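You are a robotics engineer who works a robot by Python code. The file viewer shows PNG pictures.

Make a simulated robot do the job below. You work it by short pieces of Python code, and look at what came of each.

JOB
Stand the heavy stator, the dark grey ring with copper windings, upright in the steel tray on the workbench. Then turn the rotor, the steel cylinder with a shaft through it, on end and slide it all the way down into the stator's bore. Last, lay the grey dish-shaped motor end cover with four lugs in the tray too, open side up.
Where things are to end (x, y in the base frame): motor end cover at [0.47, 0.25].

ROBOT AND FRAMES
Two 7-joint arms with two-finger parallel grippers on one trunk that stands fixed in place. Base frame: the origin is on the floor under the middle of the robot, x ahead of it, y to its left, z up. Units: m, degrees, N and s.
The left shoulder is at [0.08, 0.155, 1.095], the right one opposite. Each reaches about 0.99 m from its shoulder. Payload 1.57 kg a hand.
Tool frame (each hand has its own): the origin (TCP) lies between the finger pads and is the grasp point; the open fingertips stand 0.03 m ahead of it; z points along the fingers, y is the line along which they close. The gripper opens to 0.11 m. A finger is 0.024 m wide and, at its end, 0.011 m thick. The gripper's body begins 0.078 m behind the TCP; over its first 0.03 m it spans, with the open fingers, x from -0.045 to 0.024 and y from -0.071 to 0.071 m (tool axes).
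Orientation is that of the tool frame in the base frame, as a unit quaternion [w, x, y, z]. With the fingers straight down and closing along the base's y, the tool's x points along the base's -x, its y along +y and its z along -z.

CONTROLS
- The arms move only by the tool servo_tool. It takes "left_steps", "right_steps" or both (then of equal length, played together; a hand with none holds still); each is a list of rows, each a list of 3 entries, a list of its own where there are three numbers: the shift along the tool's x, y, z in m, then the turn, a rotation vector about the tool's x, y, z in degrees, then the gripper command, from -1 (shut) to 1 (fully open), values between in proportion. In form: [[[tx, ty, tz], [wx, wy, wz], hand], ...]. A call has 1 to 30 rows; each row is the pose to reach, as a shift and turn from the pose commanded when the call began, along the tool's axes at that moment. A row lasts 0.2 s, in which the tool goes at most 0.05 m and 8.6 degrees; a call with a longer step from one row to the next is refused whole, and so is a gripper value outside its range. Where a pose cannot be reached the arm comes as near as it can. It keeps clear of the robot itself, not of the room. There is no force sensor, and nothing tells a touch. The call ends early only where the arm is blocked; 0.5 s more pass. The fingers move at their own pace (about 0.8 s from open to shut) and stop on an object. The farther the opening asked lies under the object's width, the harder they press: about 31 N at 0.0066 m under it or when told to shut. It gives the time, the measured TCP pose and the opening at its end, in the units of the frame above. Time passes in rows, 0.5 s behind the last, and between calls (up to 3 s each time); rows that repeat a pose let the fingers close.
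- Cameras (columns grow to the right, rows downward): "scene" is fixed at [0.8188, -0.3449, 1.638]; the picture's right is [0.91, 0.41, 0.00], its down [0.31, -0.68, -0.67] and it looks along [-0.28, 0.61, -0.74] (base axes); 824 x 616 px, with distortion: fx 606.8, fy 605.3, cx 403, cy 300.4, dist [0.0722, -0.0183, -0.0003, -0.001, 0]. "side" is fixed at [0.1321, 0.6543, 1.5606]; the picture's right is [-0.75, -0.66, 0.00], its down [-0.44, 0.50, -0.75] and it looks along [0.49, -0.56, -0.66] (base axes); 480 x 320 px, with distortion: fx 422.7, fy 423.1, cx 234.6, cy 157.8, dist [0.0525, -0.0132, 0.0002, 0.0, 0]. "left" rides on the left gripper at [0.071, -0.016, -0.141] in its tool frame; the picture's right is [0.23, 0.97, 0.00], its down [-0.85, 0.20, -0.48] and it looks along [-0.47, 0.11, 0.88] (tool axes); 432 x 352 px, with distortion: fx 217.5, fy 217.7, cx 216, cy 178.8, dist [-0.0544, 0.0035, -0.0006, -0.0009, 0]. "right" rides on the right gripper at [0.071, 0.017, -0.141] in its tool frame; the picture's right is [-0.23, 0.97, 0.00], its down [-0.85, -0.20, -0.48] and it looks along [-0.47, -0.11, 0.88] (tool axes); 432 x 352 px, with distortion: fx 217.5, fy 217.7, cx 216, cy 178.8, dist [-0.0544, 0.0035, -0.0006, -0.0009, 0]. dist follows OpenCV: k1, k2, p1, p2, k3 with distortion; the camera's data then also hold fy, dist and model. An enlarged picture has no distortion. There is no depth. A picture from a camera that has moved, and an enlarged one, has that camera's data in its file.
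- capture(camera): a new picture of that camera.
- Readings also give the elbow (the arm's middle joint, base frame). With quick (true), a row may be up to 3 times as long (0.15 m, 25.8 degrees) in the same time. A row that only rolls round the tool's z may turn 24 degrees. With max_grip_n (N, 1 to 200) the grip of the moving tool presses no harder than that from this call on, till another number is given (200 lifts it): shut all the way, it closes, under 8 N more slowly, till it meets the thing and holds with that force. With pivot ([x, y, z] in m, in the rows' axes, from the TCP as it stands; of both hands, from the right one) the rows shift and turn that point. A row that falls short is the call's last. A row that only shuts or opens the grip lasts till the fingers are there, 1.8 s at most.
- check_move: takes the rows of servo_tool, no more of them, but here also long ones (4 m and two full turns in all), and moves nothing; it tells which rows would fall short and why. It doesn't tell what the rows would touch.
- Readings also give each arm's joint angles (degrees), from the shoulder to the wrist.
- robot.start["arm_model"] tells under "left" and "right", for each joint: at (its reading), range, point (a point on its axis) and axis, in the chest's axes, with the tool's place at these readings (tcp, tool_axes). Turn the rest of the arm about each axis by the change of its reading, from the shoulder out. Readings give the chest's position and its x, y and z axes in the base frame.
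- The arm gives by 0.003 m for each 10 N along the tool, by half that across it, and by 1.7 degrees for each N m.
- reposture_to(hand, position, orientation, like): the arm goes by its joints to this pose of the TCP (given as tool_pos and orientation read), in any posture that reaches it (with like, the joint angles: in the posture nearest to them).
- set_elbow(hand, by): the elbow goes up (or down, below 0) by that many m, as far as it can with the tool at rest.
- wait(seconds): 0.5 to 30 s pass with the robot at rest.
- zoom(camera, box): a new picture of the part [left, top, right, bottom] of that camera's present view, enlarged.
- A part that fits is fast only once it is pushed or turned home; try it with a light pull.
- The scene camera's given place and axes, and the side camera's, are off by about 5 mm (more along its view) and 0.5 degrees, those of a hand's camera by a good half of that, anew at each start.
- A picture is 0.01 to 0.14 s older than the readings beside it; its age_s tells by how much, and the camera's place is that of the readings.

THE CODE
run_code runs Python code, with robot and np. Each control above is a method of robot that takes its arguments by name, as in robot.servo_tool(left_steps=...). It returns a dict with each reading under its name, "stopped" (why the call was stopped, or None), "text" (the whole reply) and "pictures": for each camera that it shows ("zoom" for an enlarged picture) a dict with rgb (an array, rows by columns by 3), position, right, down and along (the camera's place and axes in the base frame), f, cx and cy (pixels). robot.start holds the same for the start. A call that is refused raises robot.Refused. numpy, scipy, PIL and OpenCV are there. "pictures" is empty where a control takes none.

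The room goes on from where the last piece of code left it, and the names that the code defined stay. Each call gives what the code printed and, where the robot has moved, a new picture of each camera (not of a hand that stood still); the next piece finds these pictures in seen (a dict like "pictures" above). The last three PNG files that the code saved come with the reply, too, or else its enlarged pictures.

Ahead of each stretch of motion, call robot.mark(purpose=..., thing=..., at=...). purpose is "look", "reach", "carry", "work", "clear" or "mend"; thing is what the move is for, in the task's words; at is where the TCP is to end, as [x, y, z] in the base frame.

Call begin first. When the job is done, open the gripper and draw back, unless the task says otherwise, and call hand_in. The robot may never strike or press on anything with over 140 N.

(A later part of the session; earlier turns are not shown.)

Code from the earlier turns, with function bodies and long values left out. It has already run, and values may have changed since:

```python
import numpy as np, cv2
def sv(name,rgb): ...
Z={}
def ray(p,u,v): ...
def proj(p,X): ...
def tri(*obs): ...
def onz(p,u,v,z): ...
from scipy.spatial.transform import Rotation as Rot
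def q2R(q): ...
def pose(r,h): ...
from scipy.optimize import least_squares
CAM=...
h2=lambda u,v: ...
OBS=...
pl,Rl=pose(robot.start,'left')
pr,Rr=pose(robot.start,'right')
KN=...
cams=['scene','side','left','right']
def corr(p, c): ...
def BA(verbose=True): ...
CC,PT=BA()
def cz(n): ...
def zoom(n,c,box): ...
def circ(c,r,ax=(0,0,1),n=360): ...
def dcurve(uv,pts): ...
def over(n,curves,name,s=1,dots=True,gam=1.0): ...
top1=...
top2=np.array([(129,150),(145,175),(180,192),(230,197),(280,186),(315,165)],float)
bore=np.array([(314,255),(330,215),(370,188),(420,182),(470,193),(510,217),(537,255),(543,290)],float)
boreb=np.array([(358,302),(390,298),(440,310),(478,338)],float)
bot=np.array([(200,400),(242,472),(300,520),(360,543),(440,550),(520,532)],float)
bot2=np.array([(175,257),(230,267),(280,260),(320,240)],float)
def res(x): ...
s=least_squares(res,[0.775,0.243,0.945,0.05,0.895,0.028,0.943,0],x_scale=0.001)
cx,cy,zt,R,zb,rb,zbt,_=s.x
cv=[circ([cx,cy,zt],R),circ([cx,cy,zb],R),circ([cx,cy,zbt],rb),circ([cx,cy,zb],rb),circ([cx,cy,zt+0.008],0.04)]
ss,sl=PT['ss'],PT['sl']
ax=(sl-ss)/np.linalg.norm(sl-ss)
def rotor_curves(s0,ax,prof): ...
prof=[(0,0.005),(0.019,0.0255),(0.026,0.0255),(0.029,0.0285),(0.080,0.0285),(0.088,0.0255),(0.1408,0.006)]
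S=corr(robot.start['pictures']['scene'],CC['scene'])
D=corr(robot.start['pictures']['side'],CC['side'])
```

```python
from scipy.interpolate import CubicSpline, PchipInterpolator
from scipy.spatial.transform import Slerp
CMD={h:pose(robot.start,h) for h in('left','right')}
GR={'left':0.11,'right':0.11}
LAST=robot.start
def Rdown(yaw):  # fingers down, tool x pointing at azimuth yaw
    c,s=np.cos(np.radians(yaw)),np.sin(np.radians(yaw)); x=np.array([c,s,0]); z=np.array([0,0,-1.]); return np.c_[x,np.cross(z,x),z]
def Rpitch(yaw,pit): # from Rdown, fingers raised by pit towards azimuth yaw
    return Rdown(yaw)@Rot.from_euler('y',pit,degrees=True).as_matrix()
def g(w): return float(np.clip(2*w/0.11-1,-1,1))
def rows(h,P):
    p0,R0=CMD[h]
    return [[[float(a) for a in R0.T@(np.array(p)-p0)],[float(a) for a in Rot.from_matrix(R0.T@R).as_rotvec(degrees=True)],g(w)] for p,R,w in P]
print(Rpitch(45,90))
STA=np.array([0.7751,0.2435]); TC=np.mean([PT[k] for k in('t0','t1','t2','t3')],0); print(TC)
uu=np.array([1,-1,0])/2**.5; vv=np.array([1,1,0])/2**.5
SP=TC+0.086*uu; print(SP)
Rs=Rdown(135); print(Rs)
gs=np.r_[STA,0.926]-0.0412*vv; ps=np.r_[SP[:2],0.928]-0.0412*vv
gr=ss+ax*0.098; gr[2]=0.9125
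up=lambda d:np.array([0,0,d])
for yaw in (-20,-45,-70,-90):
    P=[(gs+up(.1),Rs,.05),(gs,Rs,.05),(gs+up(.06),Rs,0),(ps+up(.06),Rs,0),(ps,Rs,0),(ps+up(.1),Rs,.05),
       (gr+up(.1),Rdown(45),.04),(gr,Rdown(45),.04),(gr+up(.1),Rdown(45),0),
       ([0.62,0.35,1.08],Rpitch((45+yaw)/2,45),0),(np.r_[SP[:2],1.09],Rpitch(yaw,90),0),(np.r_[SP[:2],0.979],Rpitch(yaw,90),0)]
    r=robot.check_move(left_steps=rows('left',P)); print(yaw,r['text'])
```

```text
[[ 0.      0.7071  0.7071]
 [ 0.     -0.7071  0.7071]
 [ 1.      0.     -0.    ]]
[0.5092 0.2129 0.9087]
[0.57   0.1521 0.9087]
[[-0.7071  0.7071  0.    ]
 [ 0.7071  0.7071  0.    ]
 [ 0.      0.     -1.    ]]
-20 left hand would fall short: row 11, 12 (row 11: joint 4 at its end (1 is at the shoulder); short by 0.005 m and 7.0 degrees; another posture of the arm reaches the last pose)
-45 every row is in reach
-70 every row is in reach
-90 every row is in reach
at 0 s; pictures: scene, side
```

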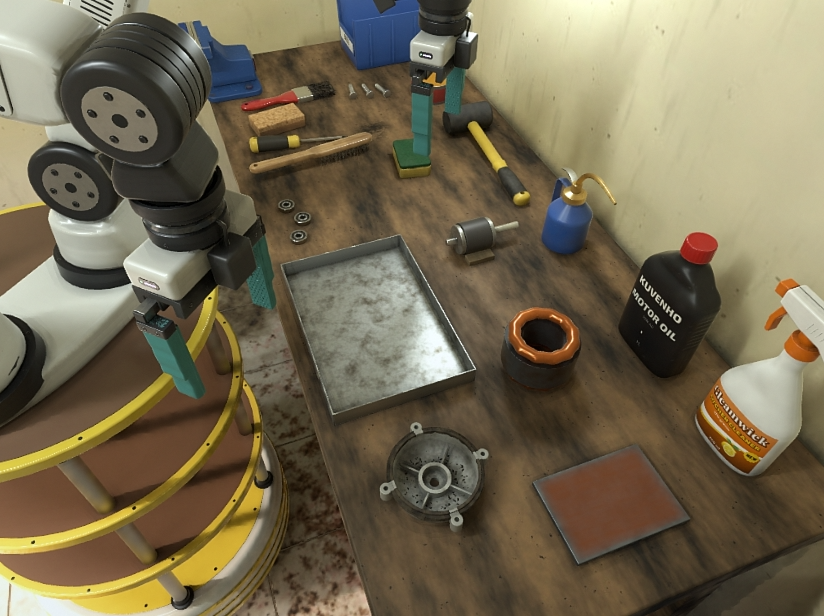

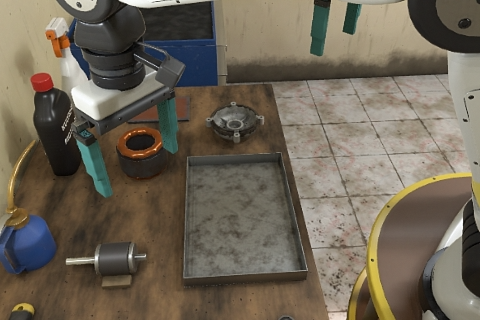

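```python
AM=robot.start['arm_model']; CP=np.array(robot.start['chest position']); CA=np.array(robot.start['chest axes']).T
def fk(h,q):
    m=AM[h]; R=np.eye(3); t=np.zeros(3); pts=[]
    for i in range(7):
        p=np.array(m['point'][i]); a=np.array(m['axis'][i]); a=a/np.linalg.norm(a)
        pts.append(CP+CA@(R@p+t))
        Ri=Rot.from_rotvec(a*np.radians(q[i]-m['at'][i])).as_matrix()
        t=R@(p-Ri@p)+t; R=R@Ri
    return CP+CA@(R@np.array(m['tcp'])+t), CA@R@np.array(m['tool_axes']).T, np.array(pts)
print(fk('left',AM['left']['at'])[:2])
def ik(h,p,R,q0,w=0.0005):
    rg=np.array(AM[h]['range'])
    def f(q):
        a,b,_=fk(h,q); return np.r_[(a-p)*100,Rot.from_matrix(b@R.T).as_rotvec()*30,(q-q0)*w]
    return least_squares(f,np.clip(q0,rg[:,0]+.1,rg[:,1]-.1),bounds=(rg[:,0],rg[:,1])).x
def follow(h,P,q,n=6):
    p0,R0,_=fk(h,q)
    for p,R,*_ in P:
        sl_=Slerp([0,1],Rot.from_matrix([R0,R]))
        for s in np.linspace(0,1,n+1)[1:]: q=ik(h,p0+(np.array(p)-p0)*s,sl_(s).as_matrix(),q)
        p0,R0=np.array(p),R; a,b,pts=fk(h,q)
        print(np.round(p,3),np.round(q),'elb',np.round(pts[3],2),'wr',np.round(pts[5],2),round(np.linalg.norm(a-p),4))
    return q
q=follow('left',[(gs,Rs),(ps,Rs),(gr,Rdown(45)),(gr+up(.1),Rdown(45))],np.array(AM['left']['at']))
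for yaw in(-45,-60,-75):
    follow('left',[([0.62,0.35,1.08],Rpitch((45+yaw)/2,45),0),(np.r_[SP[:2],1.09],Rpitch(yaw,90),0),(np.r_[SP[:2],0.979],Rpitch(yaw,90),0)],q)
```

```text
(array([0.5315, 0.405 , 1.1653]), array([[-1.    ,  0.    ,  0.0019],
       [-0.    ,  1.    ,  0.    ],
       [-0.0019,  0.    , -1.    ]]))
[0.746 0.214 0.926] [  7.  54.   7.  62. -16.  64. -41.] elb [0.42 0.23 1.29] wr [0.75 0.21 1.17] 0.0
[0.541 0.123 0.928] [ -1.  29.   5. 114. -19.  39. -24.] elb [0.3  0.2  1.42] wr [0.54 0.12 1.17] 0.0
[0.628 0.486 0.912] [  44.   48.   26.   72.  -31.   61. -147.] elb [0.32 0.4  1.29] wr [0.63 0.49 1.16] 0.0
[0.628 0.486 1.012] [  44.   42.   28.   67.  -28.   72. -150.] elb [0.3  0.38 1.33] wr [0.63 0.49 1.26] 0.0
[0.62 0.35 1.08] [  73.   18.   57.  119.  -38.    8. -172.] elb [0.15 0.34 1.44] wr [0.45 0.35 1.25] 0.0
[0.57  0.152 1.09 ] [  64.   33.   43.  134.  -80.  -57. -172.] elb [0.21 0.41 1.37] wr [0.4  0.32 1.09] 0.0
[0.57  0.152 0.979] [  -3.   53.  -38.  131.  -65. -109. -172.] elb [0.41 0.2  1.31] wr [0.4  0.32 0.98] 0.0
[0.62 0.35 1.08] [  85.   29.   74.  116.  -50.   16. -172.] elb [0.13 0.4  1.4 ] wr [0.45 0.37 1.25] 0.0
[0.57  0.152 1.09 ] [  82.   61.   74.  123. -130.  -33. -136.] elb [0.16 0.52 1.22] wr [0.45 0.36 1.09] 0.0
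[0.57  0.152 0.979] [  79.   73.   63.  120. -136.  -32. -145.] elb [0.18 0.53 1.13] wr [0.45 0.36 0.98] 0.0
[0.62 0.35 1.08] [  89.   46.   88.  114.  -64.   31. -172.] elb [0.12 0.48 1.32] wr [0.45 0.39 1.25] 0.0
[0.57  0.152 1.09 ] [  67.  118.  128.  134.  -89.   60. -172.] elb [0.25 0.44 0.88] wr [0.41 0.3  1.16] 0.0793
[0.57  0.152 0.979] [  74.   74.   63.  108. -156.  -48. -125.] elb [0.22 0.52 1.13] wr [0.51 0.39 0.98] 0.0
at 0 s; pictures: none, as the robot has not moved
```

```python
def path(h,W,step=0.035,ang=7.0,n=None,ramp=0.3):
    """smooth path from the commanded pose through waypoints W=[(p,R,opening)]"""
    p0,R0=CMD[h]; Ps=np.array([p0]+[np.array(w[0],float) for w in W]); Rs_=[R0]+[w[1] for w in W]; G=[GR[h]]+[w[2] for w in W]
    an=[np.degrees(Rot.from_matrix(a.T@b).magnitude()) for a,b in zip(Rs_[:-1],Rs_[1:])]
    d=np.maximum(np.maximum(np.linalg.norm(np.diff(Ps,axis=0),axis=1)/step,np.array(an)/ang),1e-3)
    s=np.r_[0,np.cumsum(d)]
    fp=PchipInterpolator(s,Ps); Q=Rot.from_matrix(Rs_).as_quat()
    for i in range(1,len(Q)):
        if Q[i]@Q[i-1]<0: Q[i]*=-1
    fq=PchipInterpolator(s,Q)
    N=n or max(2,int(np.ceil(s[-1]/(1-ramp/2*1.2))))
    while True:
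        t=np.linspace(0,1,2001); v=np.minimum(1,np.minimum(t,1-t)/ramp*1.3+0.15); c=np.r_[0,np.cumsum((v[1:]+v[:-1])/2)]; c/=c[-1]
        u=np.interp(np.arange(1,N+1)/N,t,c)*s[-1]; u[-1]=s[-1]
        P=[(fp(x),Rot.from_quat(fq(x)).as_matrix(),float(np.interp(x,s,G))) for x in u]
        pp=np.array([p0]+[a[0] for a in P]); RR=Rot.from_matrix([R0]+[a[1] for a in P])
        if np.linalg.norm(np.diff(pp,axis=0),axis=1).max()<0.049 and np.degrees((RR[:-1].inv()*RR[1:]).magnitude()).max()<8.5: return P
        N+=1
def report(r,hs=('left','right')):
    print('t',r['time'],'stopped',r['stopped'])
    for h in hs:
        if h+'_tool_pos' not in r: continue
        p,R=pose(r,h); print(h,p,'err mm',np.round((p-CMD[h][0])*1000,1),'deg(base)',np.round(Rot.from_matrix(R@CMD[h][1].T).as_rotvec(degrees=True),2),'open',r[h+'_opening'],r[h+'_joint angles'],r[h+'_elbow'])
def go(left=None,right=None,**kw):
    global LAST
    A={h:P for h,P in(('left',left),('right',right)) if P}
    assert all(len(P)<=30 for P in A.values()),[len(P) for P in A.values()]
    r=robot.servo_tool(**{h+'_steps':rows(h,P) for h,P in A.items()},**kw)
    for h,P in A.items(): CMD[h]=(np.array(P[-1][0],float),P[-1][1]); GR[h]=P[-1][2]
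    LAST=r; report(r,list(A))
    if r['stopped']: print(r['text'])
    return r
def hold(h,w,n=1): return [(CMD[h][0],CMD[h][1],w)]*n
P=path('left',[(gs+np.array([-0.035,0.032,0.15]),Rdown(141),0.056),(gs+up(0.085),Rs,0.052),(gs,Rs,0.052)],step=0.033)
print(len(P)); 
for p,R,w in P: print(p,round(w,3))
print(robot.check_move(left_steps=rows('left',P))['text'])
robot.mark(purpose='reach',thing='stator',at=[float(a) for a in gs])
r=go(left=P); print(r['text'])
```

```text
16
[0.5437 0.3994 1.1628] 0.108
[0.5587 0.3857 1.1616] 0.104
[0.58   0.3661 1.1578] 0.099
[0.6044 0.3439 1.1503] 0.092
[0.6273 0.3229 1.1402] 0.085
[0.6487 0.3033 1.1278] 0.079
[0.6687 0.2851 1.1137] 0.072
[0.6873 0.268  1.0984] 0.065
[0.7045 0.2522 1.0824] 0.059
[0.7216 0.2366 1.0641] 0.055
[0.7386 0.2211 1.0383] 0.053
[0.746  0.2144 1.0098] 0.052
[0.746  0.2144 0.9804] 0.052
[0.746  0.2144 0.9543] 0.052
[0.746  0.2144 0.9358] 0.052
[0.746  0.2144 0.926 ] 0.052
every row is in reach
t 3.4 stopped stopped in row 15 (left hand): the arm was blocked; the commanded pose is now the measured one
left [0.7474 0.2153 0.9753] err mm [ 1.4  0.9 49.3] deg(base) [-0.09 -0.21 -0.03] open 0.0517 [6.7, 50.0, 6.9, 61.5, -15.5, 68.6, -41.7] [0.4051, 0.221, 1.3088]
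time: 3.4
left_tool_pos: [0.7474, 0.2153, 0.9753]
left_orientation: [0.002, 0.383, 0.924, 0.0]
left_opening: 0.0517
left_joint angles: [6.7, 50.0, 6.9, 61.5, -15.5, 68.6, -41.7]
left_elbow: [0.4051, 0.221, 1.3088]
right_tool_pos: [0.5056, -0.0722, 1.1907]
right_orientation: [-0.001, -0.001, 1.0, 0.001]
right_opening: 0.1101
right_joint angles: [-17.5, 8.7, 0.1, 97.3, -9.0, 76.8, 19.9]
right_elbow: [0.1709, -0.1865, 1.4782]
left joints allow a turn about the tool's z of: [140.0, -240.0]
chest position: [0.084, 0.0006, 1.0952]
chest axes: [[1.0, 0.0007, -0.0034], [-0.0007, 1.0, -0.0005], [0.0034, 0.0005, 1.0]]
stopped in row 15 (left hand): the arm was blocked; the commanded pose is now the measured one
time: 3.4
left_tool_pos: [0.7474, 0.2153, 0.9753]
left_orientation: [0.002, 0.383, 0.924, 0.0]
left_opening: 0.0517
left_joint angles: [6.7, 50.0, 6.9, 61.5, -15.5, 68.6, -41.7]
left_elbow: [0.4051, 0.221, 1.3088]
right_tool_pos: [0.5056, -0.0722, 1.1907]
right_orientation: [-0.001, -0.001, 1.0, 0.001]
right_opening: 0.1101
right_joint angles: [-17.5, 8.7, 0.1, 97.3, -9.0, 76.8, 19.9]
right_elbow: [0.1709, -0.1865, 1.4782]
left joints allow a turn about the tool's z of: [140.0, -240.0]
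chest position: [0.084, 0.0006, 1.0952]
chest axes: [[1.0, 0.0007, -0.0034], [-0.0007, 1.0, -0.0005], [0.0034, 0.0005, 1.0]]
stopped in row 15 (left hand): the arm was blocked; the commanded pose is now the measured one
at 4 s; pictures: scene, left, side
```

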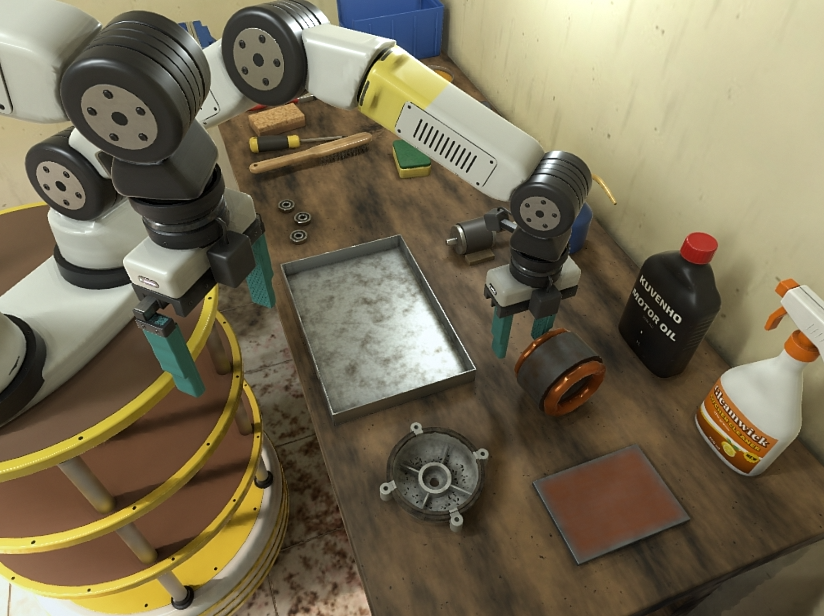

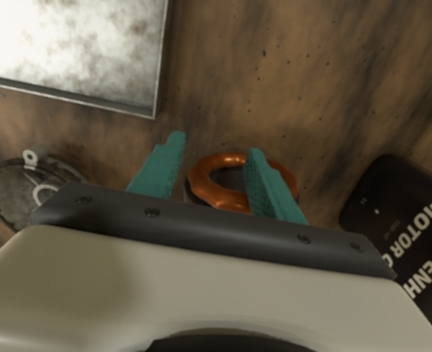

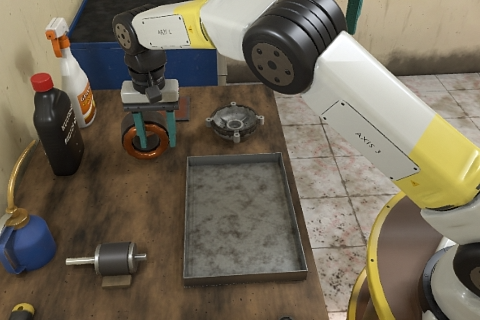

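```python
CMD['left']=pose(LAST,'left')
zoom('m1','scene',[465,270,635,435]); zoom('m2','side',[105,95,190,170]); zoom('m3','left',[130,110,330,230])
sv('a.png',Z['m1']['rgb']); sv('b.png',cv2.resize(Z['m2']['rgb'],None,fx=2,fy=2,interpolation=cv2.INTER_CUBIC)); sv('c.png',cv2.resize(Z['m3']['rgb'],None,fx=2,fy=2,interpolation=cv2.INTER_CUBIC))
```

```text
at 4 s; pictures: a.png, b.png, c.png
```

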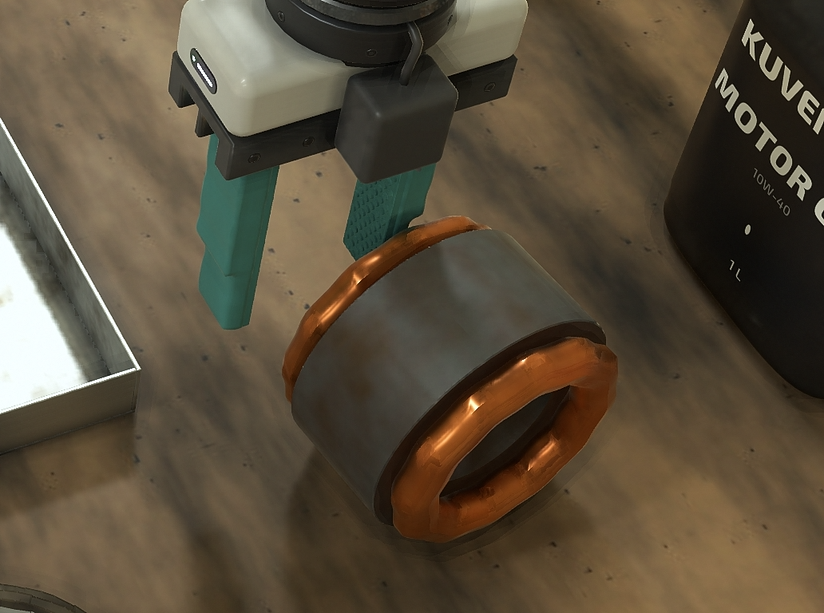

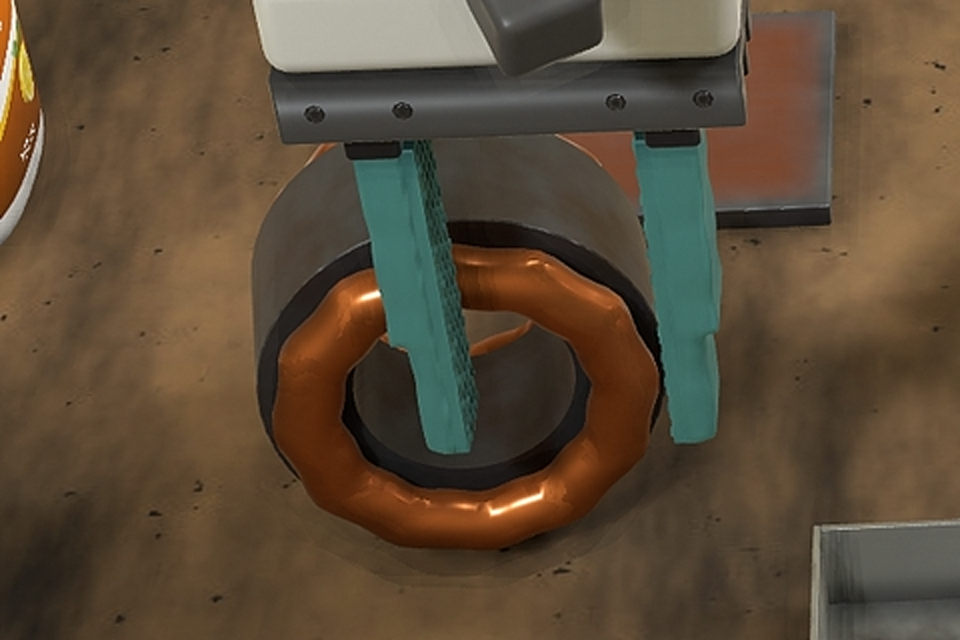

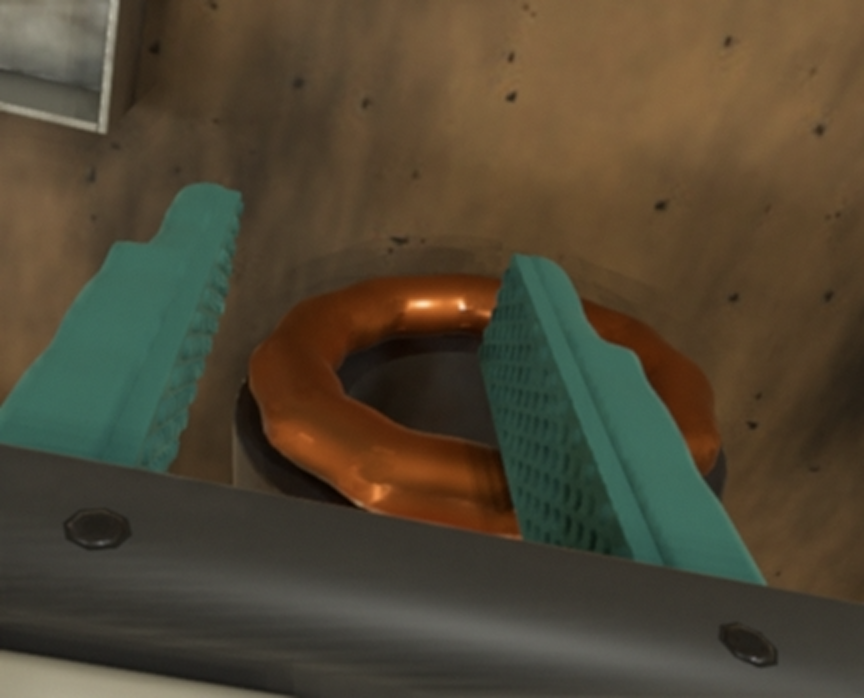

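```python
def stator_curves(c,a):
    a=np.array(a)/np.linalg.norm(a)
    return [circ(c+a*0.025,0.055,a),circ(c-a*0.025,0.055,a),circ(c+a*0.034,0.043,a),circ(c-a*0.034,0.043,a),circ(c-a*0.025,0.03,a)]
e1=np.array([(375,500),(385,470),(420,418),(470,372),(520,339),(570,322),(598,324)],float) # +u face outer edge, scene
e2=np.array([(294,400),(305,362),(340,315),(390,272),(440,240),(485,229)],float) # -u face outer edge, scene
e3=(np.array([(258,390),(275,320),(330,258),(400,227),(470,221),(540,233),(610,280),(655,350)],float)-0.5)/2
def axv(az,el): return np.array([np.cos(az)*np.cos(el),np.sin(az)*np.cos(el),np.sin(el)])
def res(x):
    c=x[:3]; a=axv(x[3],x[4]); cv=stator_curves(c,a)
    return np.r_[dcurve(proj(cz('m1'),cv[0]),e1),dcurve(proj(cz('m1'),cv[1]),e2),2*dcurve(proj(cz('m2'),cv[1]),e3)]
s=least_squares(res,[0.81,0.2,0.933,-0.785,0],x_scale=[.001,.001,.001,.02,.02]); print(s.x[:3],np.degrees(s.x[3:]),np.round(s.fun,1))
SC=s.x[:3]; SA=axv(*s.x[3:])
print('moved u,v',(SC-np.r_[STA,0])@uu,(SC-np.r_[STA,0])@vv)
def fingers(p,R,w):
    return [np.array([p+R@np.array([x,sy*w/2,z]) for x,z in[(-.012,.03),(.012,.03),(.012,0),(-.012,0),(-.012,-.03),(.012,-.03)]]) for sy in(-1,1)]
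cv=stator_curves(SC,SA)+[circ(np.r_[STA,0.8786],0.043)]+fingers(*CMD['left'],0.0517)
over('m1',cv,'a.png',gam=.8); over('m2',cv,'b.png',2,gam=.8); over('m3',cv,'c.png',2,gam=.8)
```

```text
[0.8129 0.2036 0.9336] [-36.3452   0.4864] [-1.1 -1.3  0.7  0.8  1.2 -0.3 -0.4 -1.2  0.8  0.5 -0.8  1.3 -0.3  7.4
  4.6 -1.7 -3.7 -2.  -1.1  6.8  4.8]
moved u,v 0.05491530777714216 -0.001476769555639183
at 4 s; pictures: a.png, b.png, c.png
```

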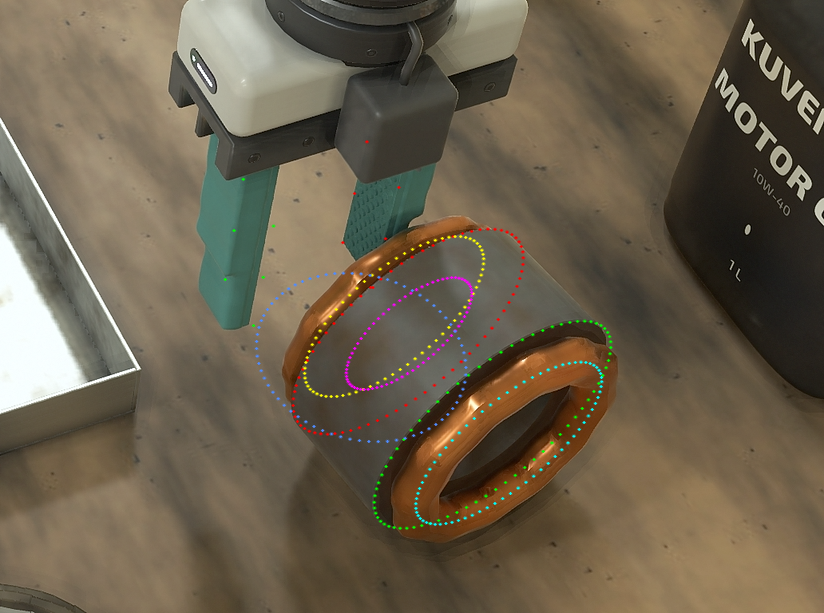

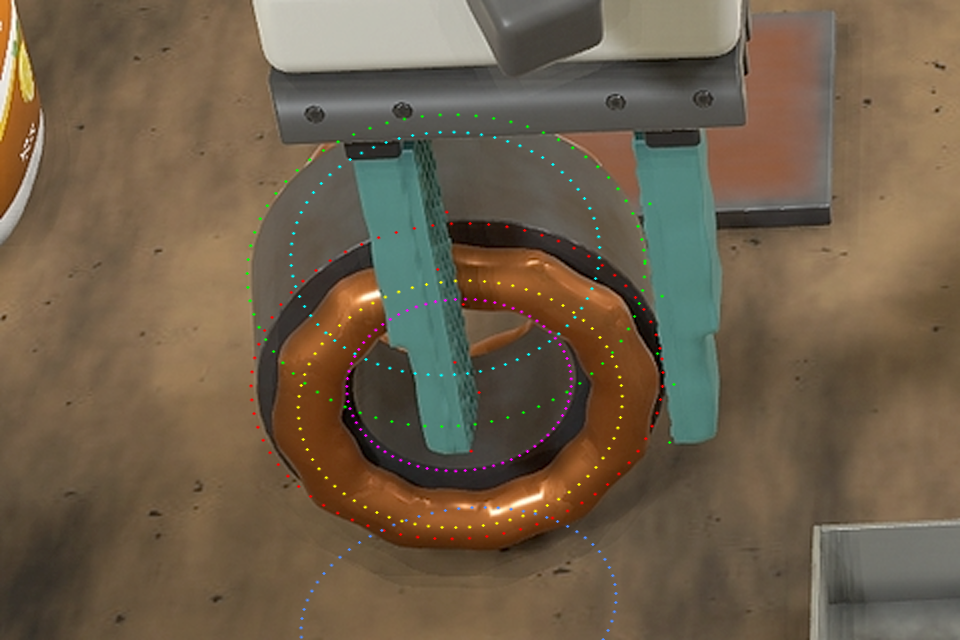

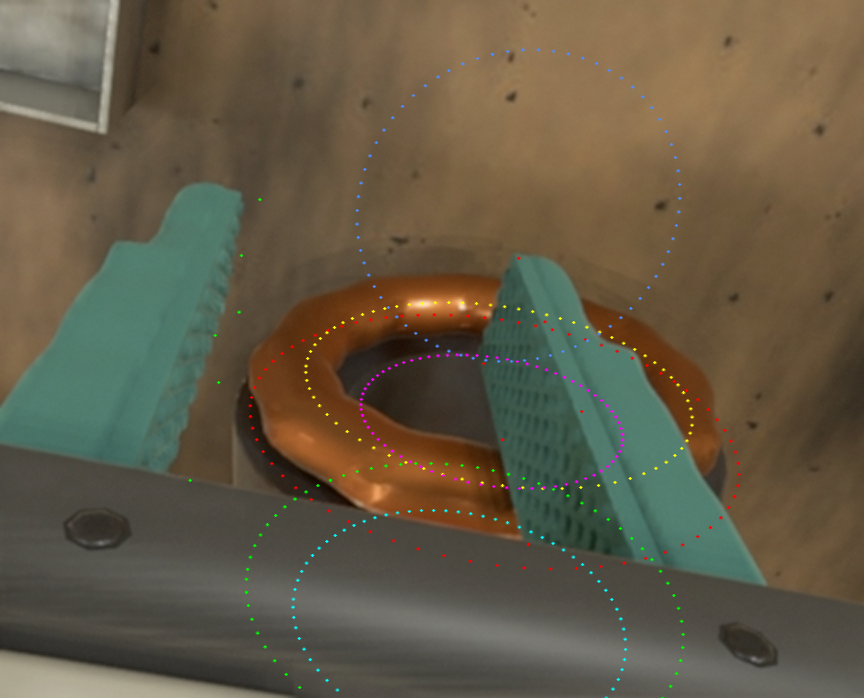

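```python
zoom('m4','scene',[505,320,615,420]); zoom('m5','side',[115,108,175,163])
def unwrap(n,c,a,ref,N=720,M=100):
    p=cz(n); a=np.array(a,float); e1=ref-a*(ref@a); e1/=np.linalg.norm(e1); e2=np.cross(a,e1)
    th=np.linspace(0,2*np.pi,N,endpoint=False); hh=np.linspace(0.024,-0.024,M)
    nr=np.outer(np.cos(th),e1)+np.outer(np.sin(th),e2)
    X=c+0.0547*nr[None]+hh[:,None,None]*a
    uv=proj(p,X.reshape(-1,3)).reshape(M,N,2).astype(np.float32)
    im=cv2.remap(p['rgb'].astype(np.float32),uv[...,0],uv[...,1],cv2.INTER_LINEAR)
    vis=((p['position']-X)*nr[None]).sum(-1)/np.linalg.norm(p['position']-X,axis=-1)>0.15
    im=cv2.GaussianBlur(im,(0,0),1.5)
    ch=(im[...,0]-im[...,2])/(im.sum(-1)+1); ch=ch-np.median(ch[vis])
    return np.where(vis,np.clip(128+ch*2500,0,255),0)
c0=np.r_[STA,0.9202]
rowsim=[unwrap('sta',c0,[0,0,1],vv),unwrap('sta2',c0,[0,0,1],vv),unwrap('m4',SC,-SA,vv),unwrap('m4',SC,SA,vv)]
sv('c.png',np.vstack([np.vstack([r_,np.full((6,720),255)]) for r_ in rowsim]))
over('m4',[],'a.png',gam=0.55); over('m5',[],'b.png',2,gam=0.55)
```

```text
at 4 s; pictures: c.png, a.png, b.png
```

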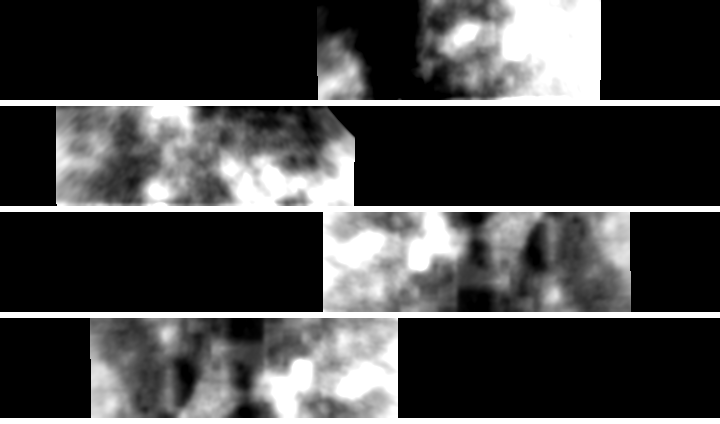

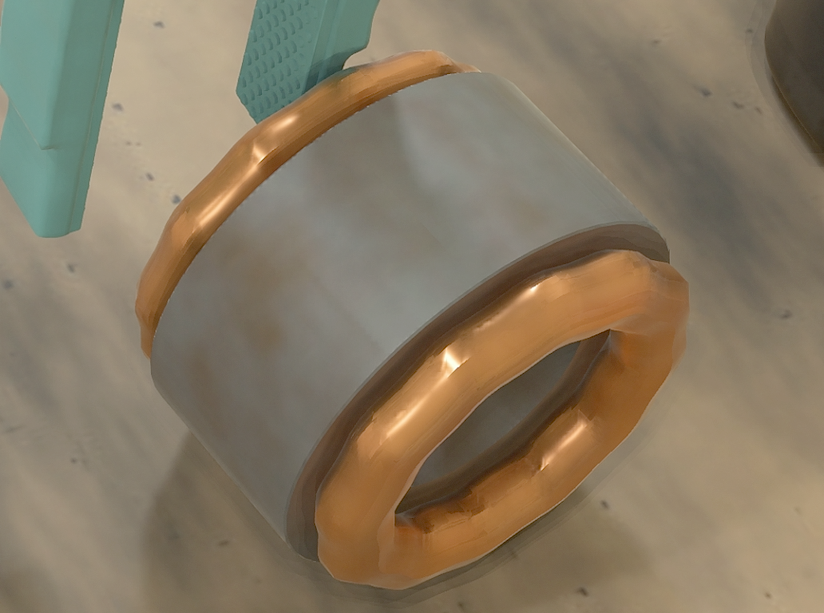

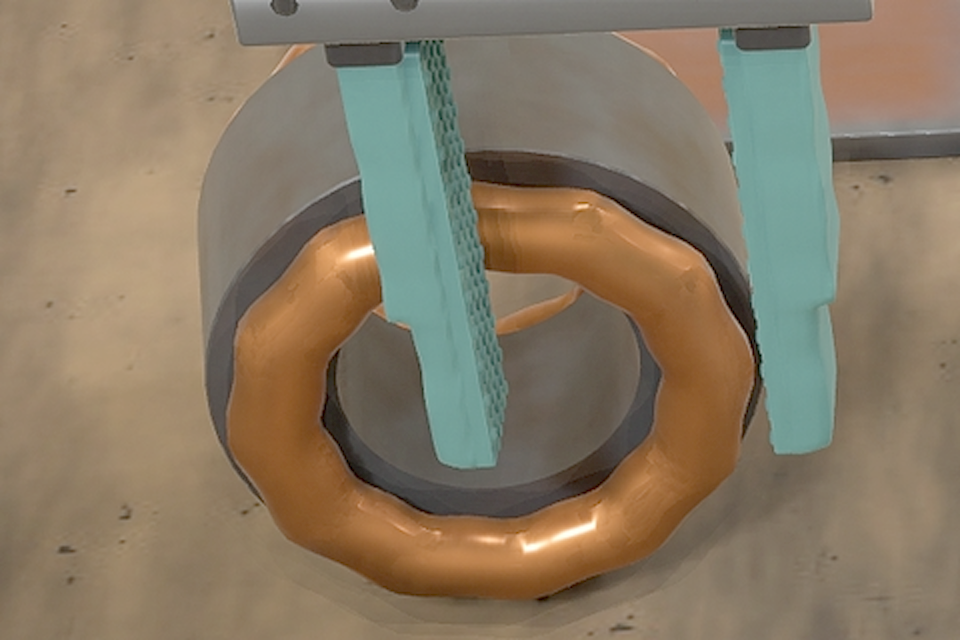

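```python
e4=(np.array([(338,370),(350,425),(385,462),(430,483),(520,486),(580,462),(620,425),(640,370),(636,330)],float)-0.5)/2  # bore edge under the chamfer (top end), m5
e5=(np.array([(206,375),(215,310),(250,250),(300,205),(355,178),(480,151),(560,157),(640,187),(700,236),(745,300)],float)-0.5)/2
e6=np.array([(287,520),(300,468),(340,405),(400,338),(470,283),(540,243),(610,224),(660,234)],float)
e7=np.array([(152,365),(165,305),(205,243),(260,187),(320,139),(390,96),(450,73)],float)
def res(x):
    c=x[:3]; a=axv(x[3],0); R=x[4]; hl=x[5]
    return np.r_[dcurve(proj(cz('m4'),circ(c+a*hl,R,a)),e6),dcurve(proj(cz('m4'),circ(c-a*hl,R,a)),e7),2*dcurve(proj(cz('m5'),circ(c-a*hl,R,a)),e5),2*dcurve(proj(cz('m5'),circ(c-a*(hl-0.002),x[6],a)),e4)]
s=least_squares(res,[*SC,-0.65,0.055,0.025,0.03],x_scale=[.001,.001,.001,.02,.001,.001,.001]); print(s.x,np.degrees(s.x[3]),np.round(s.fun,1))
SC=s.x[:3]; SA=axv(s.x[3],0); az=np.degrees(s.x[3])
def Rlev(a,sgn):
    z=np.array(a); y=np.array([0,0,1.])*sgn; return np.c_[np.cross(y,z),y,z]
qn=np.array(LAST['left_joint angles'])
for sgn in(1,-1):
    Rl_=Rlev(SA,sgn); print('x',Rl_[:,0])
    gp=SC+up(0.0412)-SA*0.008
    Rup=Rot.from_rotvec(np.cross(SA,[0,0,-1])*np.pi/2).as_matrix()@Rl_
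    P=[(gp-SA*0.10,Rl_,.05),(gp,Rl_,.05),(gp+up(.05),Rl_,0),(np.array([0.68,0.18,1.03]),Rup,0)]
    print(robot.check_move(left_steps=rows('left',P))['text'])
    follow('left',P,qn,n=10)
```

```text
[ 0.8116  0.2036  0.9339 -0.63    0.0544  0.0244  0.0305] -36.09613626806342 [-4.7 -2.4 -0.5  2.6  2.5  1.9 -1.6  0.9 -0.6  0.9  0.6 -1.6 -2.2 -0.7
  1.9  2.1 -2.  -4.  -4.7 -2.2 -1.9 -2.   0.9  6.1  3.9  9.7  3.8 -0.2
 -2.6 -4.2 -3.8 -2.9 -0.9 -1.8]
x [ 0.5891  0.808  -0.    ]
every row is in reach
[0.724 0.267 0.975] [ 49.  55.  24. 101. -82. -59. -76.] elb [0.31 0.43 1.25] wr [0.53 0.41 0.98] 0.0
[0.805 0.208 0.975] [ 40.  60.  27.  90. -77. -52. -74.] elb [0.37 0.39 1.22] wr [0.61 0.35 0.98] 0.0
[0.805 0.208 1.025] [ 40.  55.  28.  92. -77. -50. -71.] elb [0.35 0.39 1.26] wr [0.61 0.35 1.03] 0.0
[0.68 0.18 1.03] [ -22.   42.  -37.   77. -164.  -67.   41.] elb [0.35 0.11 1.38] wr [0.68 0.18 1.27] 0.0
x [-0.5891 -0.808   0.    ]
every row is in reach
[0.724 0.267 0.975] [ 70.  71.  57. 101.  77.  32. -74.] elb [0.24 0.51 1.15] wr [0.53 0.41 0.98] 0.0
[0.805 0.208 0.975] [ 57.  76.  59.  90.  81.  27. -75.] elb [0.31 0.47 1.12] wr [0.61 0.35 0.98] 0.0
[0.805 0.208 1.025] [ 58.  71.  61.  92.  83.  25. -73.] elb [0.31 0.47 1.16] wr [0.61 0.35 1.03] 0.0
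[0.68 0.18 1.03] [-13.  39. -21.  77.   4.  65.  49.] elb [0.35 0.15 1.38] wr [0.68 0.18 1.27] 0.0
at 4 s; pictures: scene, side
```

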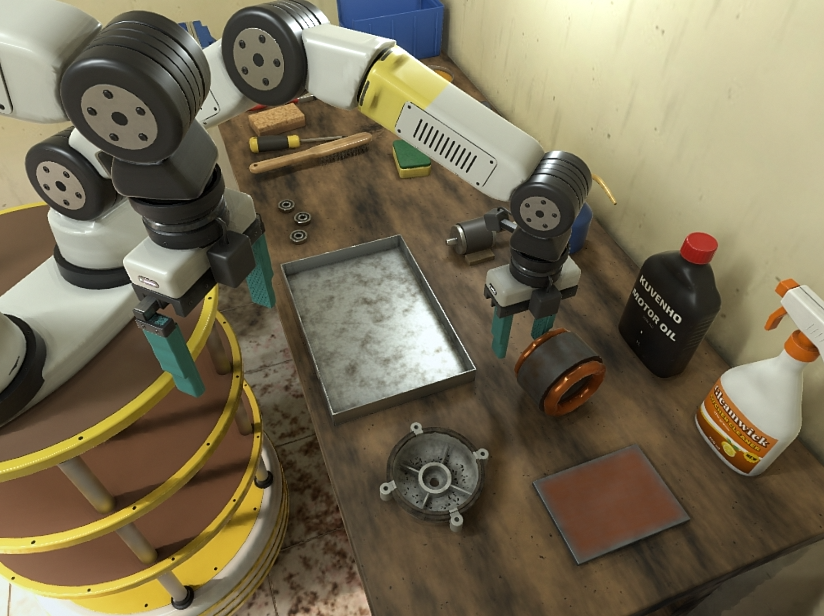

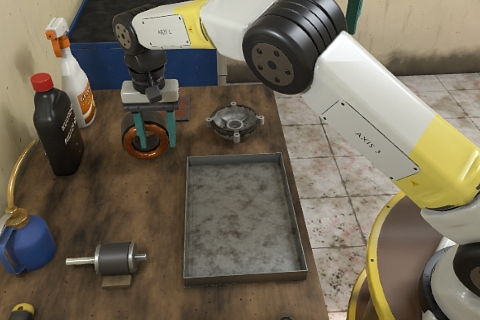

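```python
zoom('w1','scene',[440,120,640,350])
a,b,pts=fk('left',qn); print(a,pts)
p,R=CMD['left']; W=p-R[:,2]*0.243
over('w1',[circ(W,0.04,Z['w1']['along']),circ(W,0.06,Z['w1']['along']),circ(p-R[:,2]*0.15,0.04),np.array([W])],'a.png')
# winding crest seen by the hand camera: outer and inner outlines
wo=(np.array([(250,365),(290,310),(360,283),(430,275),(490,278),(600,304),(660,330),(710,385),(720,440),(262,420),(300,468),(365,510)],float)-0.5)/2
wi=(np.array([(338,375),(360,349),(420,335),(475,332),(380,417),(440,436),(490,445)],float)-0.5)/2
wo5=(np.array([(228,425),(238,335),(320,234),(540,190),(600,203),(690,247),(745,330),(738,455),(655,555),(545,598),(390,592),(270,520)],float)-0.5)/2
wo4=np.array([(316,500),(330,572),(400,588),(500,545),(600,460),(665,372),(688,300),(650,258),(560,270),(480,320),(400,395)],float)
def tube(n,c,a,pts,Rw):
    C=circ(c,Rw,a,720); out=[]
    for u_,v_ in pts:
        o,d=ray(cz(n),u_,v_); X=C-o; out.append(np.sqrt(np.min((X*X).sum(1)-(X@d)**2)))
    return np.array(out)
def res(x):
    c=x[:3]; a=axv(x[3],x[7]); Rw,rw,hw=x[4:7]
    return np.r_[tube('m3',c-a*hw,a,np.r_[wo,wi],Rw)-rw,tube('m5',c-a*hw,a,wo5,Rw)-rw,tube('m4',c+a*hw,a,wo4,Rw)-rw,
       dcurve(proj(cz('m4'),circ(c+a*.0245,.0545,a)),e6)*0.00022,dcurve(proj(cz('m4'),circ(c-a*.0245,.0545,a)),e7)*.00022,dcurve(proj(cz('m5'),circ(c-a*.0245,.0545,a)),e5)*0.00045]*1000
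s=least_squares(res,[*SC,-0.68,0.042,0.009,0.033,0],x_scale=[.001,.001,.001,.02,.001,.001,.001,.02]); print(s.x,np.degrees(s.x[[3,7]]),np.round(s.fun,1))
```

```text
[0.7428 0.2137 0.9768] [[0.0794 0.1309 0.9467]
 [0.0794 0.1548 1.0948]
 [0.1689 0.1773 1.1678]
 [0.4027 0.2232 1.3095]
 [0.5204 0.2266 1.3044]
 [0.7409 0.2137 1.2198]
 [0.7415 0.2138 1.1498]]
[ 0.8117  0.2029  0.934  -0.6237  0.0433  0.0077  0.0331 -0.001 ] [-35.7359  -0.0544] [ 2.6  1.1 -0.2 -0.5 -0.7 -0.9 -0.2 -1.  -0.8  1.7  1.6  1.7  1.3  0.5
  0.6 -0.2  0.   0.6  0.7 -0.1  0.1  0.4 -0.9 -0.7  0.7  0.7  0.3  0.7
  0.2  0.1  0.4 -0.   0.2 -0.1 -0.3 -1.2 -1.8 -0.2 -0.3 -1.1 -2.1 -3.
 -0.8  0.1  0.6  1.3  1.1  0.9 -0.   0.3 -0.3  0.4  0.5  0.  -0.1  0.1
  0.7 -0.1 -0.8 -1.1 -1.  -0.2  0.2  0.4  1.2  2.4  1.8]
at 4 s; pictures: a.png
```

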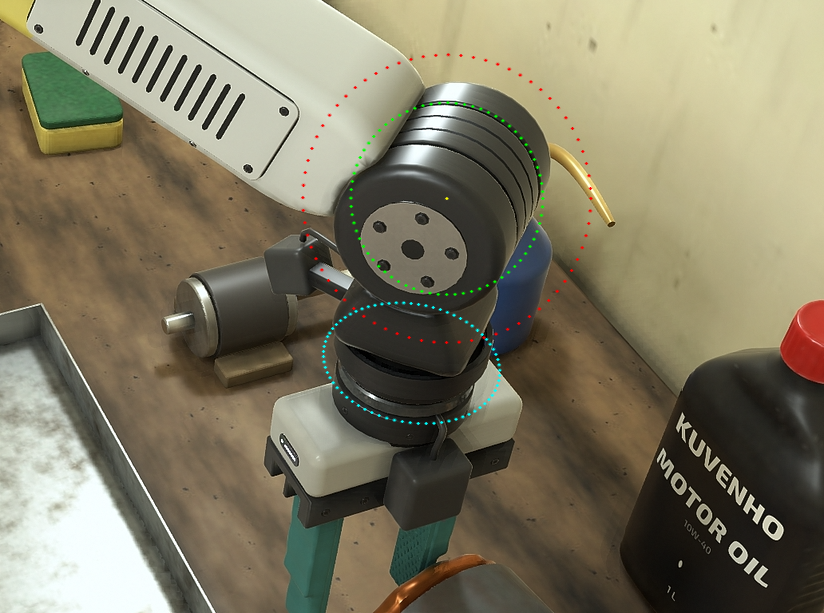

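```python
SC=np.array([0.8117,0.203,0.934]); SA=axv(np.radians(-36.5),0)
side_=np.cross([0,0,1.],SA)
Rg=Rot.from_rotvec(side_*np.radians(5)).as_matrix()@Rlev(SA,-1); print(Rg)
gp=SC+up(0.0412+0.004)-SA*0.008
pre=gp-Rg[:,2]*0.09
p,R=CMD['left']
sl_=Slerp([0,1],Rot.from_matrix([R,Rg]))
def setw(P,w,i0=0): return [(p,R,(w if i>=i0 else GR_now)) for i,(p,R,_) in enumerate(P)]
GR_now=0.052
P=path('left',[(p-SA*0.028+up(0.01),R,0.052),(pre-SA*0.015+up(0.03)-side_*0.01,sl_(0.5).as_matrix(),0.052),(pre,Rg,0.052)],step=0.02,ang=6.5)
P=setw(P,0.06,4)
print(len(P),robot.check_move(left_steps=rows('left',P))['text'])
for a,b,w in P[::2]:
    tips=[a+b@np.array([x,y,.03]) for x in(-.012,.012) for y in(-.045,.045)]
    print(np.round(a,3),'tip-to-face',round(min(-(t-SC)@SA for t in tips)-0.042,3),'low',round(min((a+b@np.array([x,y,z]))[2] for x in(-.045,.024) for y in(-.071,.071) for z in(-.078,-.108)),3))
robot.mark(purpose='mend',thing='stator',at=[float(a) for a in pre])
r=go(left=P)
```

```text
[[-0.5948 -0.0701  0.8008]
 [-0.8039  0.0518 -0.5926]
 [-0.     -0.9962 -0.0872]]
26 every row is in reach
[0.743 0.218 0.977] tip-to-face 0.003 low 1.055
[0.728 0.229 0.983] tip-to-face 0.022 low 1.061
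[0.722 0.238 0.991] tip-to-face 0.033 low 1.067
[0.719 0.247 1.   ] tip-to-face 0.042 low 1.067
[0.717 0.254 1.008] tip-to-face 0.041 low 1.058
[0.716 0.259 1.014] tip-to-face 0.036 low 1.041
[0.715 0.262 1.017] tip-to-face 0.031 low 1.024
[0.716 0.262 1.017] tip-to-face 0.027 low 1.009
[0.717 0.262 1.014] tip-to-face 0.024 low 0.991
[0.721 0.262 1.009] tip-to-face 0.022 low 0.972
[0.725 0.262 1.002] tip-to-face 0.021 low 0.951
[0.73  0.261 0.994] tip-to-face 0.021 low 0.935
[0.732 0.261 0.988] tip-to-face 0.022 low 0.925
t 9.7 stopped None
left [0.7323 0.2575 0.9878] err mm [-0.9 -3.6  0.8] deg(base) [0.1  0.16 0.1 ] open 0.06 [64.4, 61.1, 51.1, 102.8, 84.7, 33.4, -72.9] [0.2619, 0.4832, 1.211]
at 10 s; pictures: scene, left, side
```

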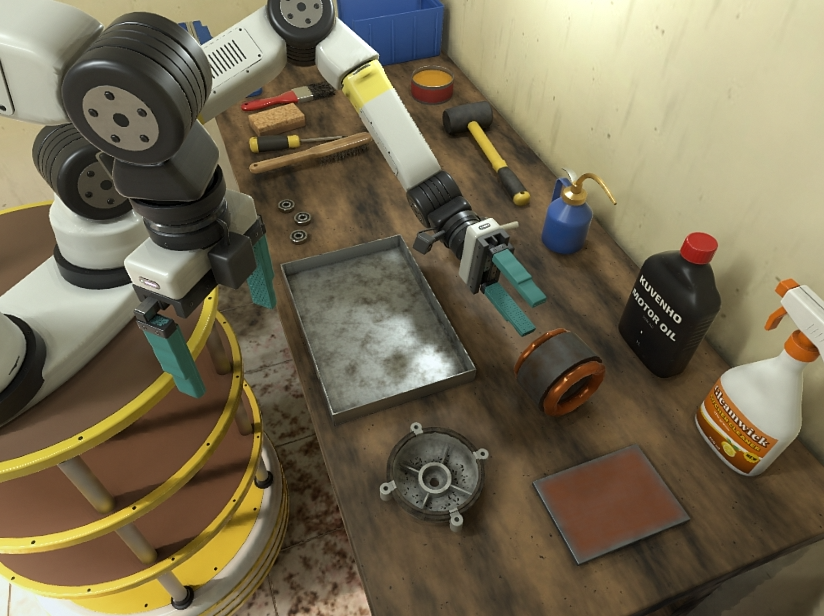

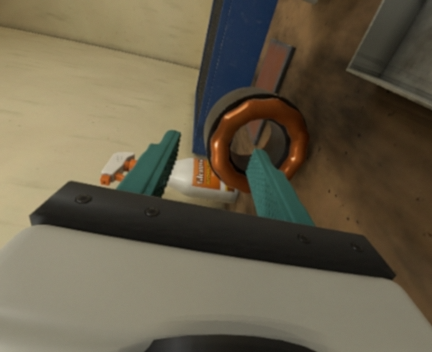

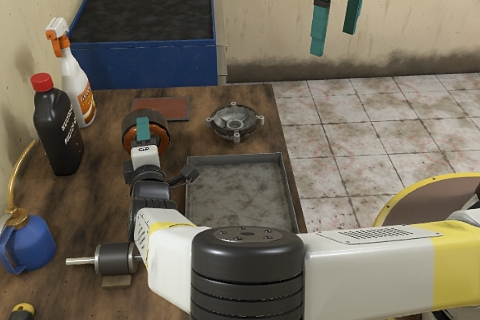

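```python
zoom('n1','scene',[470,240,620,420]); zoom('n2','side',[110,100,185,175]); zoom('n3','left',[150,75,330,205])
p,R=pose(LAST,'left')
cv=stator_curves(SC,SA)+fingers(p,R,0.0616)
over('n1',cv,'a.png',gam=.8); over('n2',cv,'b.png',2,gam=.8); over('n3',cv,'c.png',2,gam=.7)
print(LAST['text'])
```

```text
time: 9.7
left_tool_pos: [0.7323, 0.2575, 0.9878]
left_orientation: [0.304, -0.333, 0.659, -0.602]
left_opening: 0.06
left_joint angles: [64.4, 61.1, 51.1, 102.8, 84.7, 33.4, -72.9]
left_elbow: [0.2619, 0.4832, 1.211]
right_tool_pos: [0.5075, -0.0736, 1.191]
right_orientation: [-0.001, 0.0, 1.0, 0.0]
right_opening: 0.1101
right_joint angles: [-17.5, 9.0, 0.1, 97.1, -9.0, 76.9, 19.8]
right_elbow: [0.1754, -0.1848, 1.4745]
left joints allow a turn about the tool's z of: [230.0, -240.0]
chest position: [0.0823, 0.0007, 1.095]
chest axes: [[1.0, 0.0, -0.003], [0.0, 1.0, -0.001], [0.003, 0.001, 1.0]]
at 10 s; pictures: a.png, b.png, c.png
```

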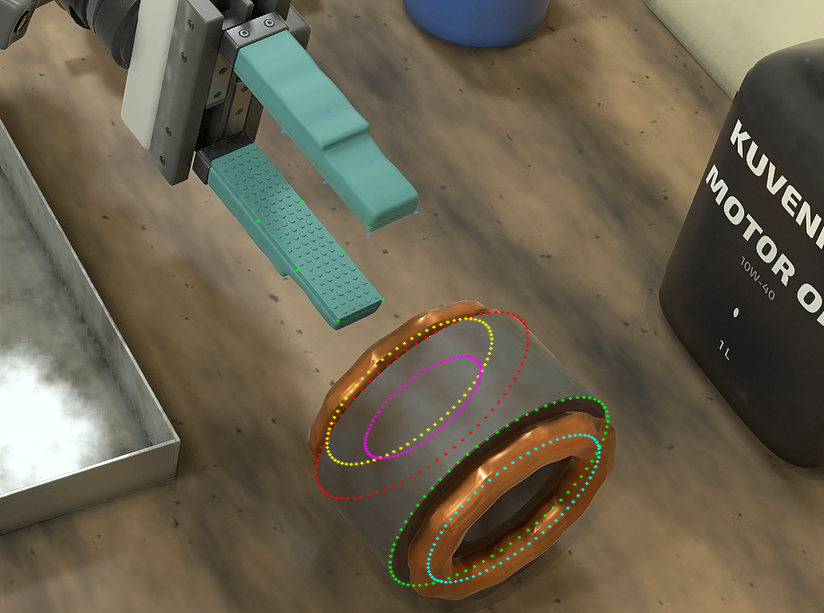

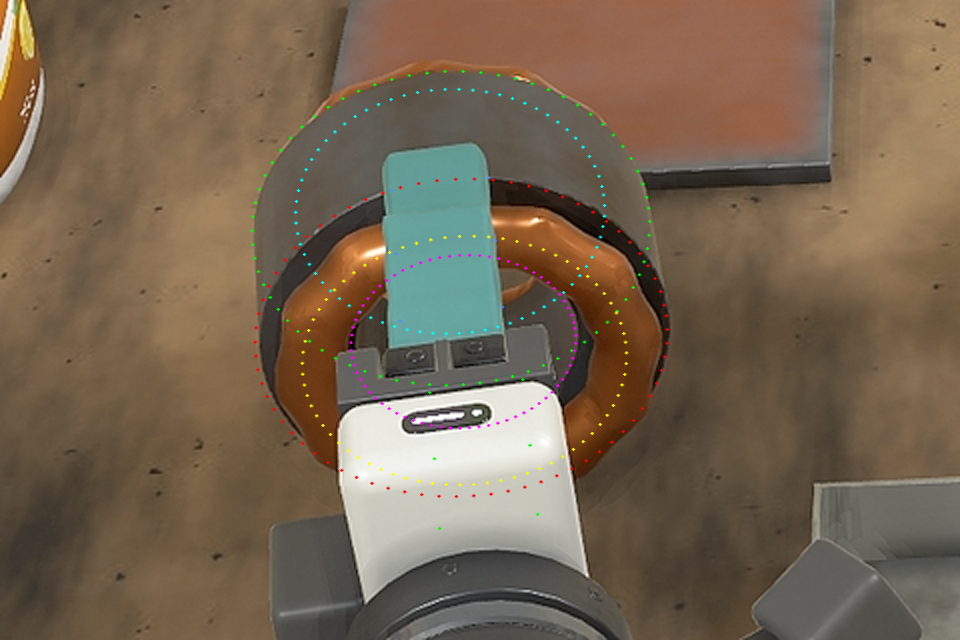

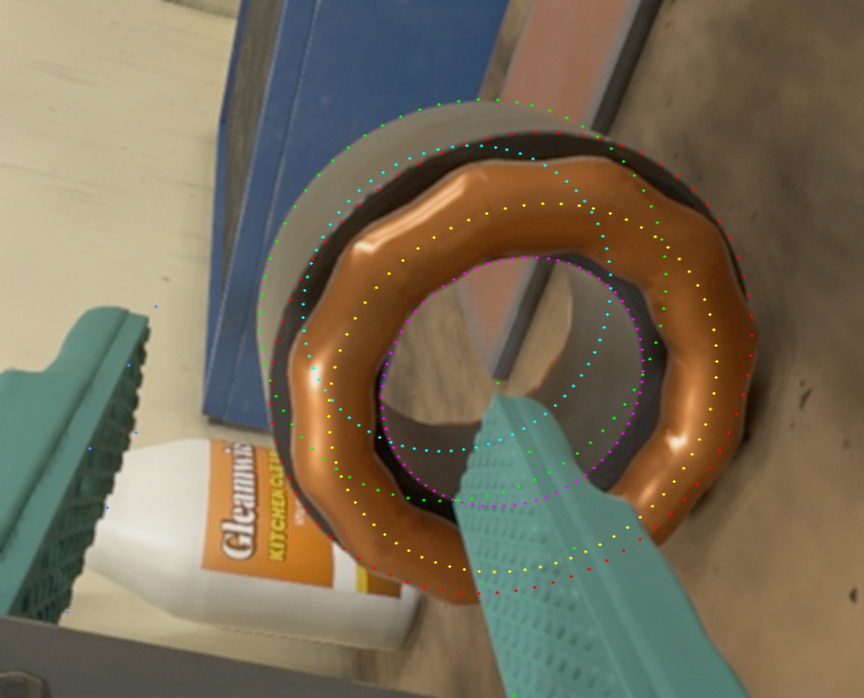

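```python
def camT(p):
    M=np.eye(4); M[:3,:3]=np.c_[p['right'],p['down'],p['along']]; M[:3,3]=p['position']; return M
def toT(p,R):
    M=np.eye(4); M[:3,:3]=R; M[:3,3]=p; return M
HE={h:np.linalg.inv(camT(corr(robot.start['pictures'][h],CC[h])))@toT(*pose(robot.start,h)) for h in('left','right')}
def tcp_cam(h,pic):
    M=camT(corr(pic,CC[h]))@HE[h]; return M[:3,3],M[:3,:3]
print('tcp by camera pose',tcp_cam('left',seen['left'])[0],'cmd',CMD['left'][0])
tgt=gp+side_*0.0015
P=path('left',[(tgt,Rg,0.06)],step=0.014)
P+= [(tgt,Rg,0.06),(tgt,Rg,0.0),(tgt,Rg,0.0)]
robot.mark(purpose='mend',thing='stator',at=[float(a) for a in tgt])
r=go(left=P)
```

```text
tcp by camera pose [0.7313 0.2594 0.9884] cmd [0.7332 0.2611 0.987 ]
t 12.8 stopped None
left [0.8059 0.2064 0.9779] err mm [-0.3 -2.6 -1.3] deg(base) [-0.34 -0.42  0.1 ] open 0.0275 [53.7, 67.4, 51.4, 92.2, 87.7, 29.3, -74.3] [0.3257, 0.452, 1.1764]
at 13 s; pictures: scene, left, side
```

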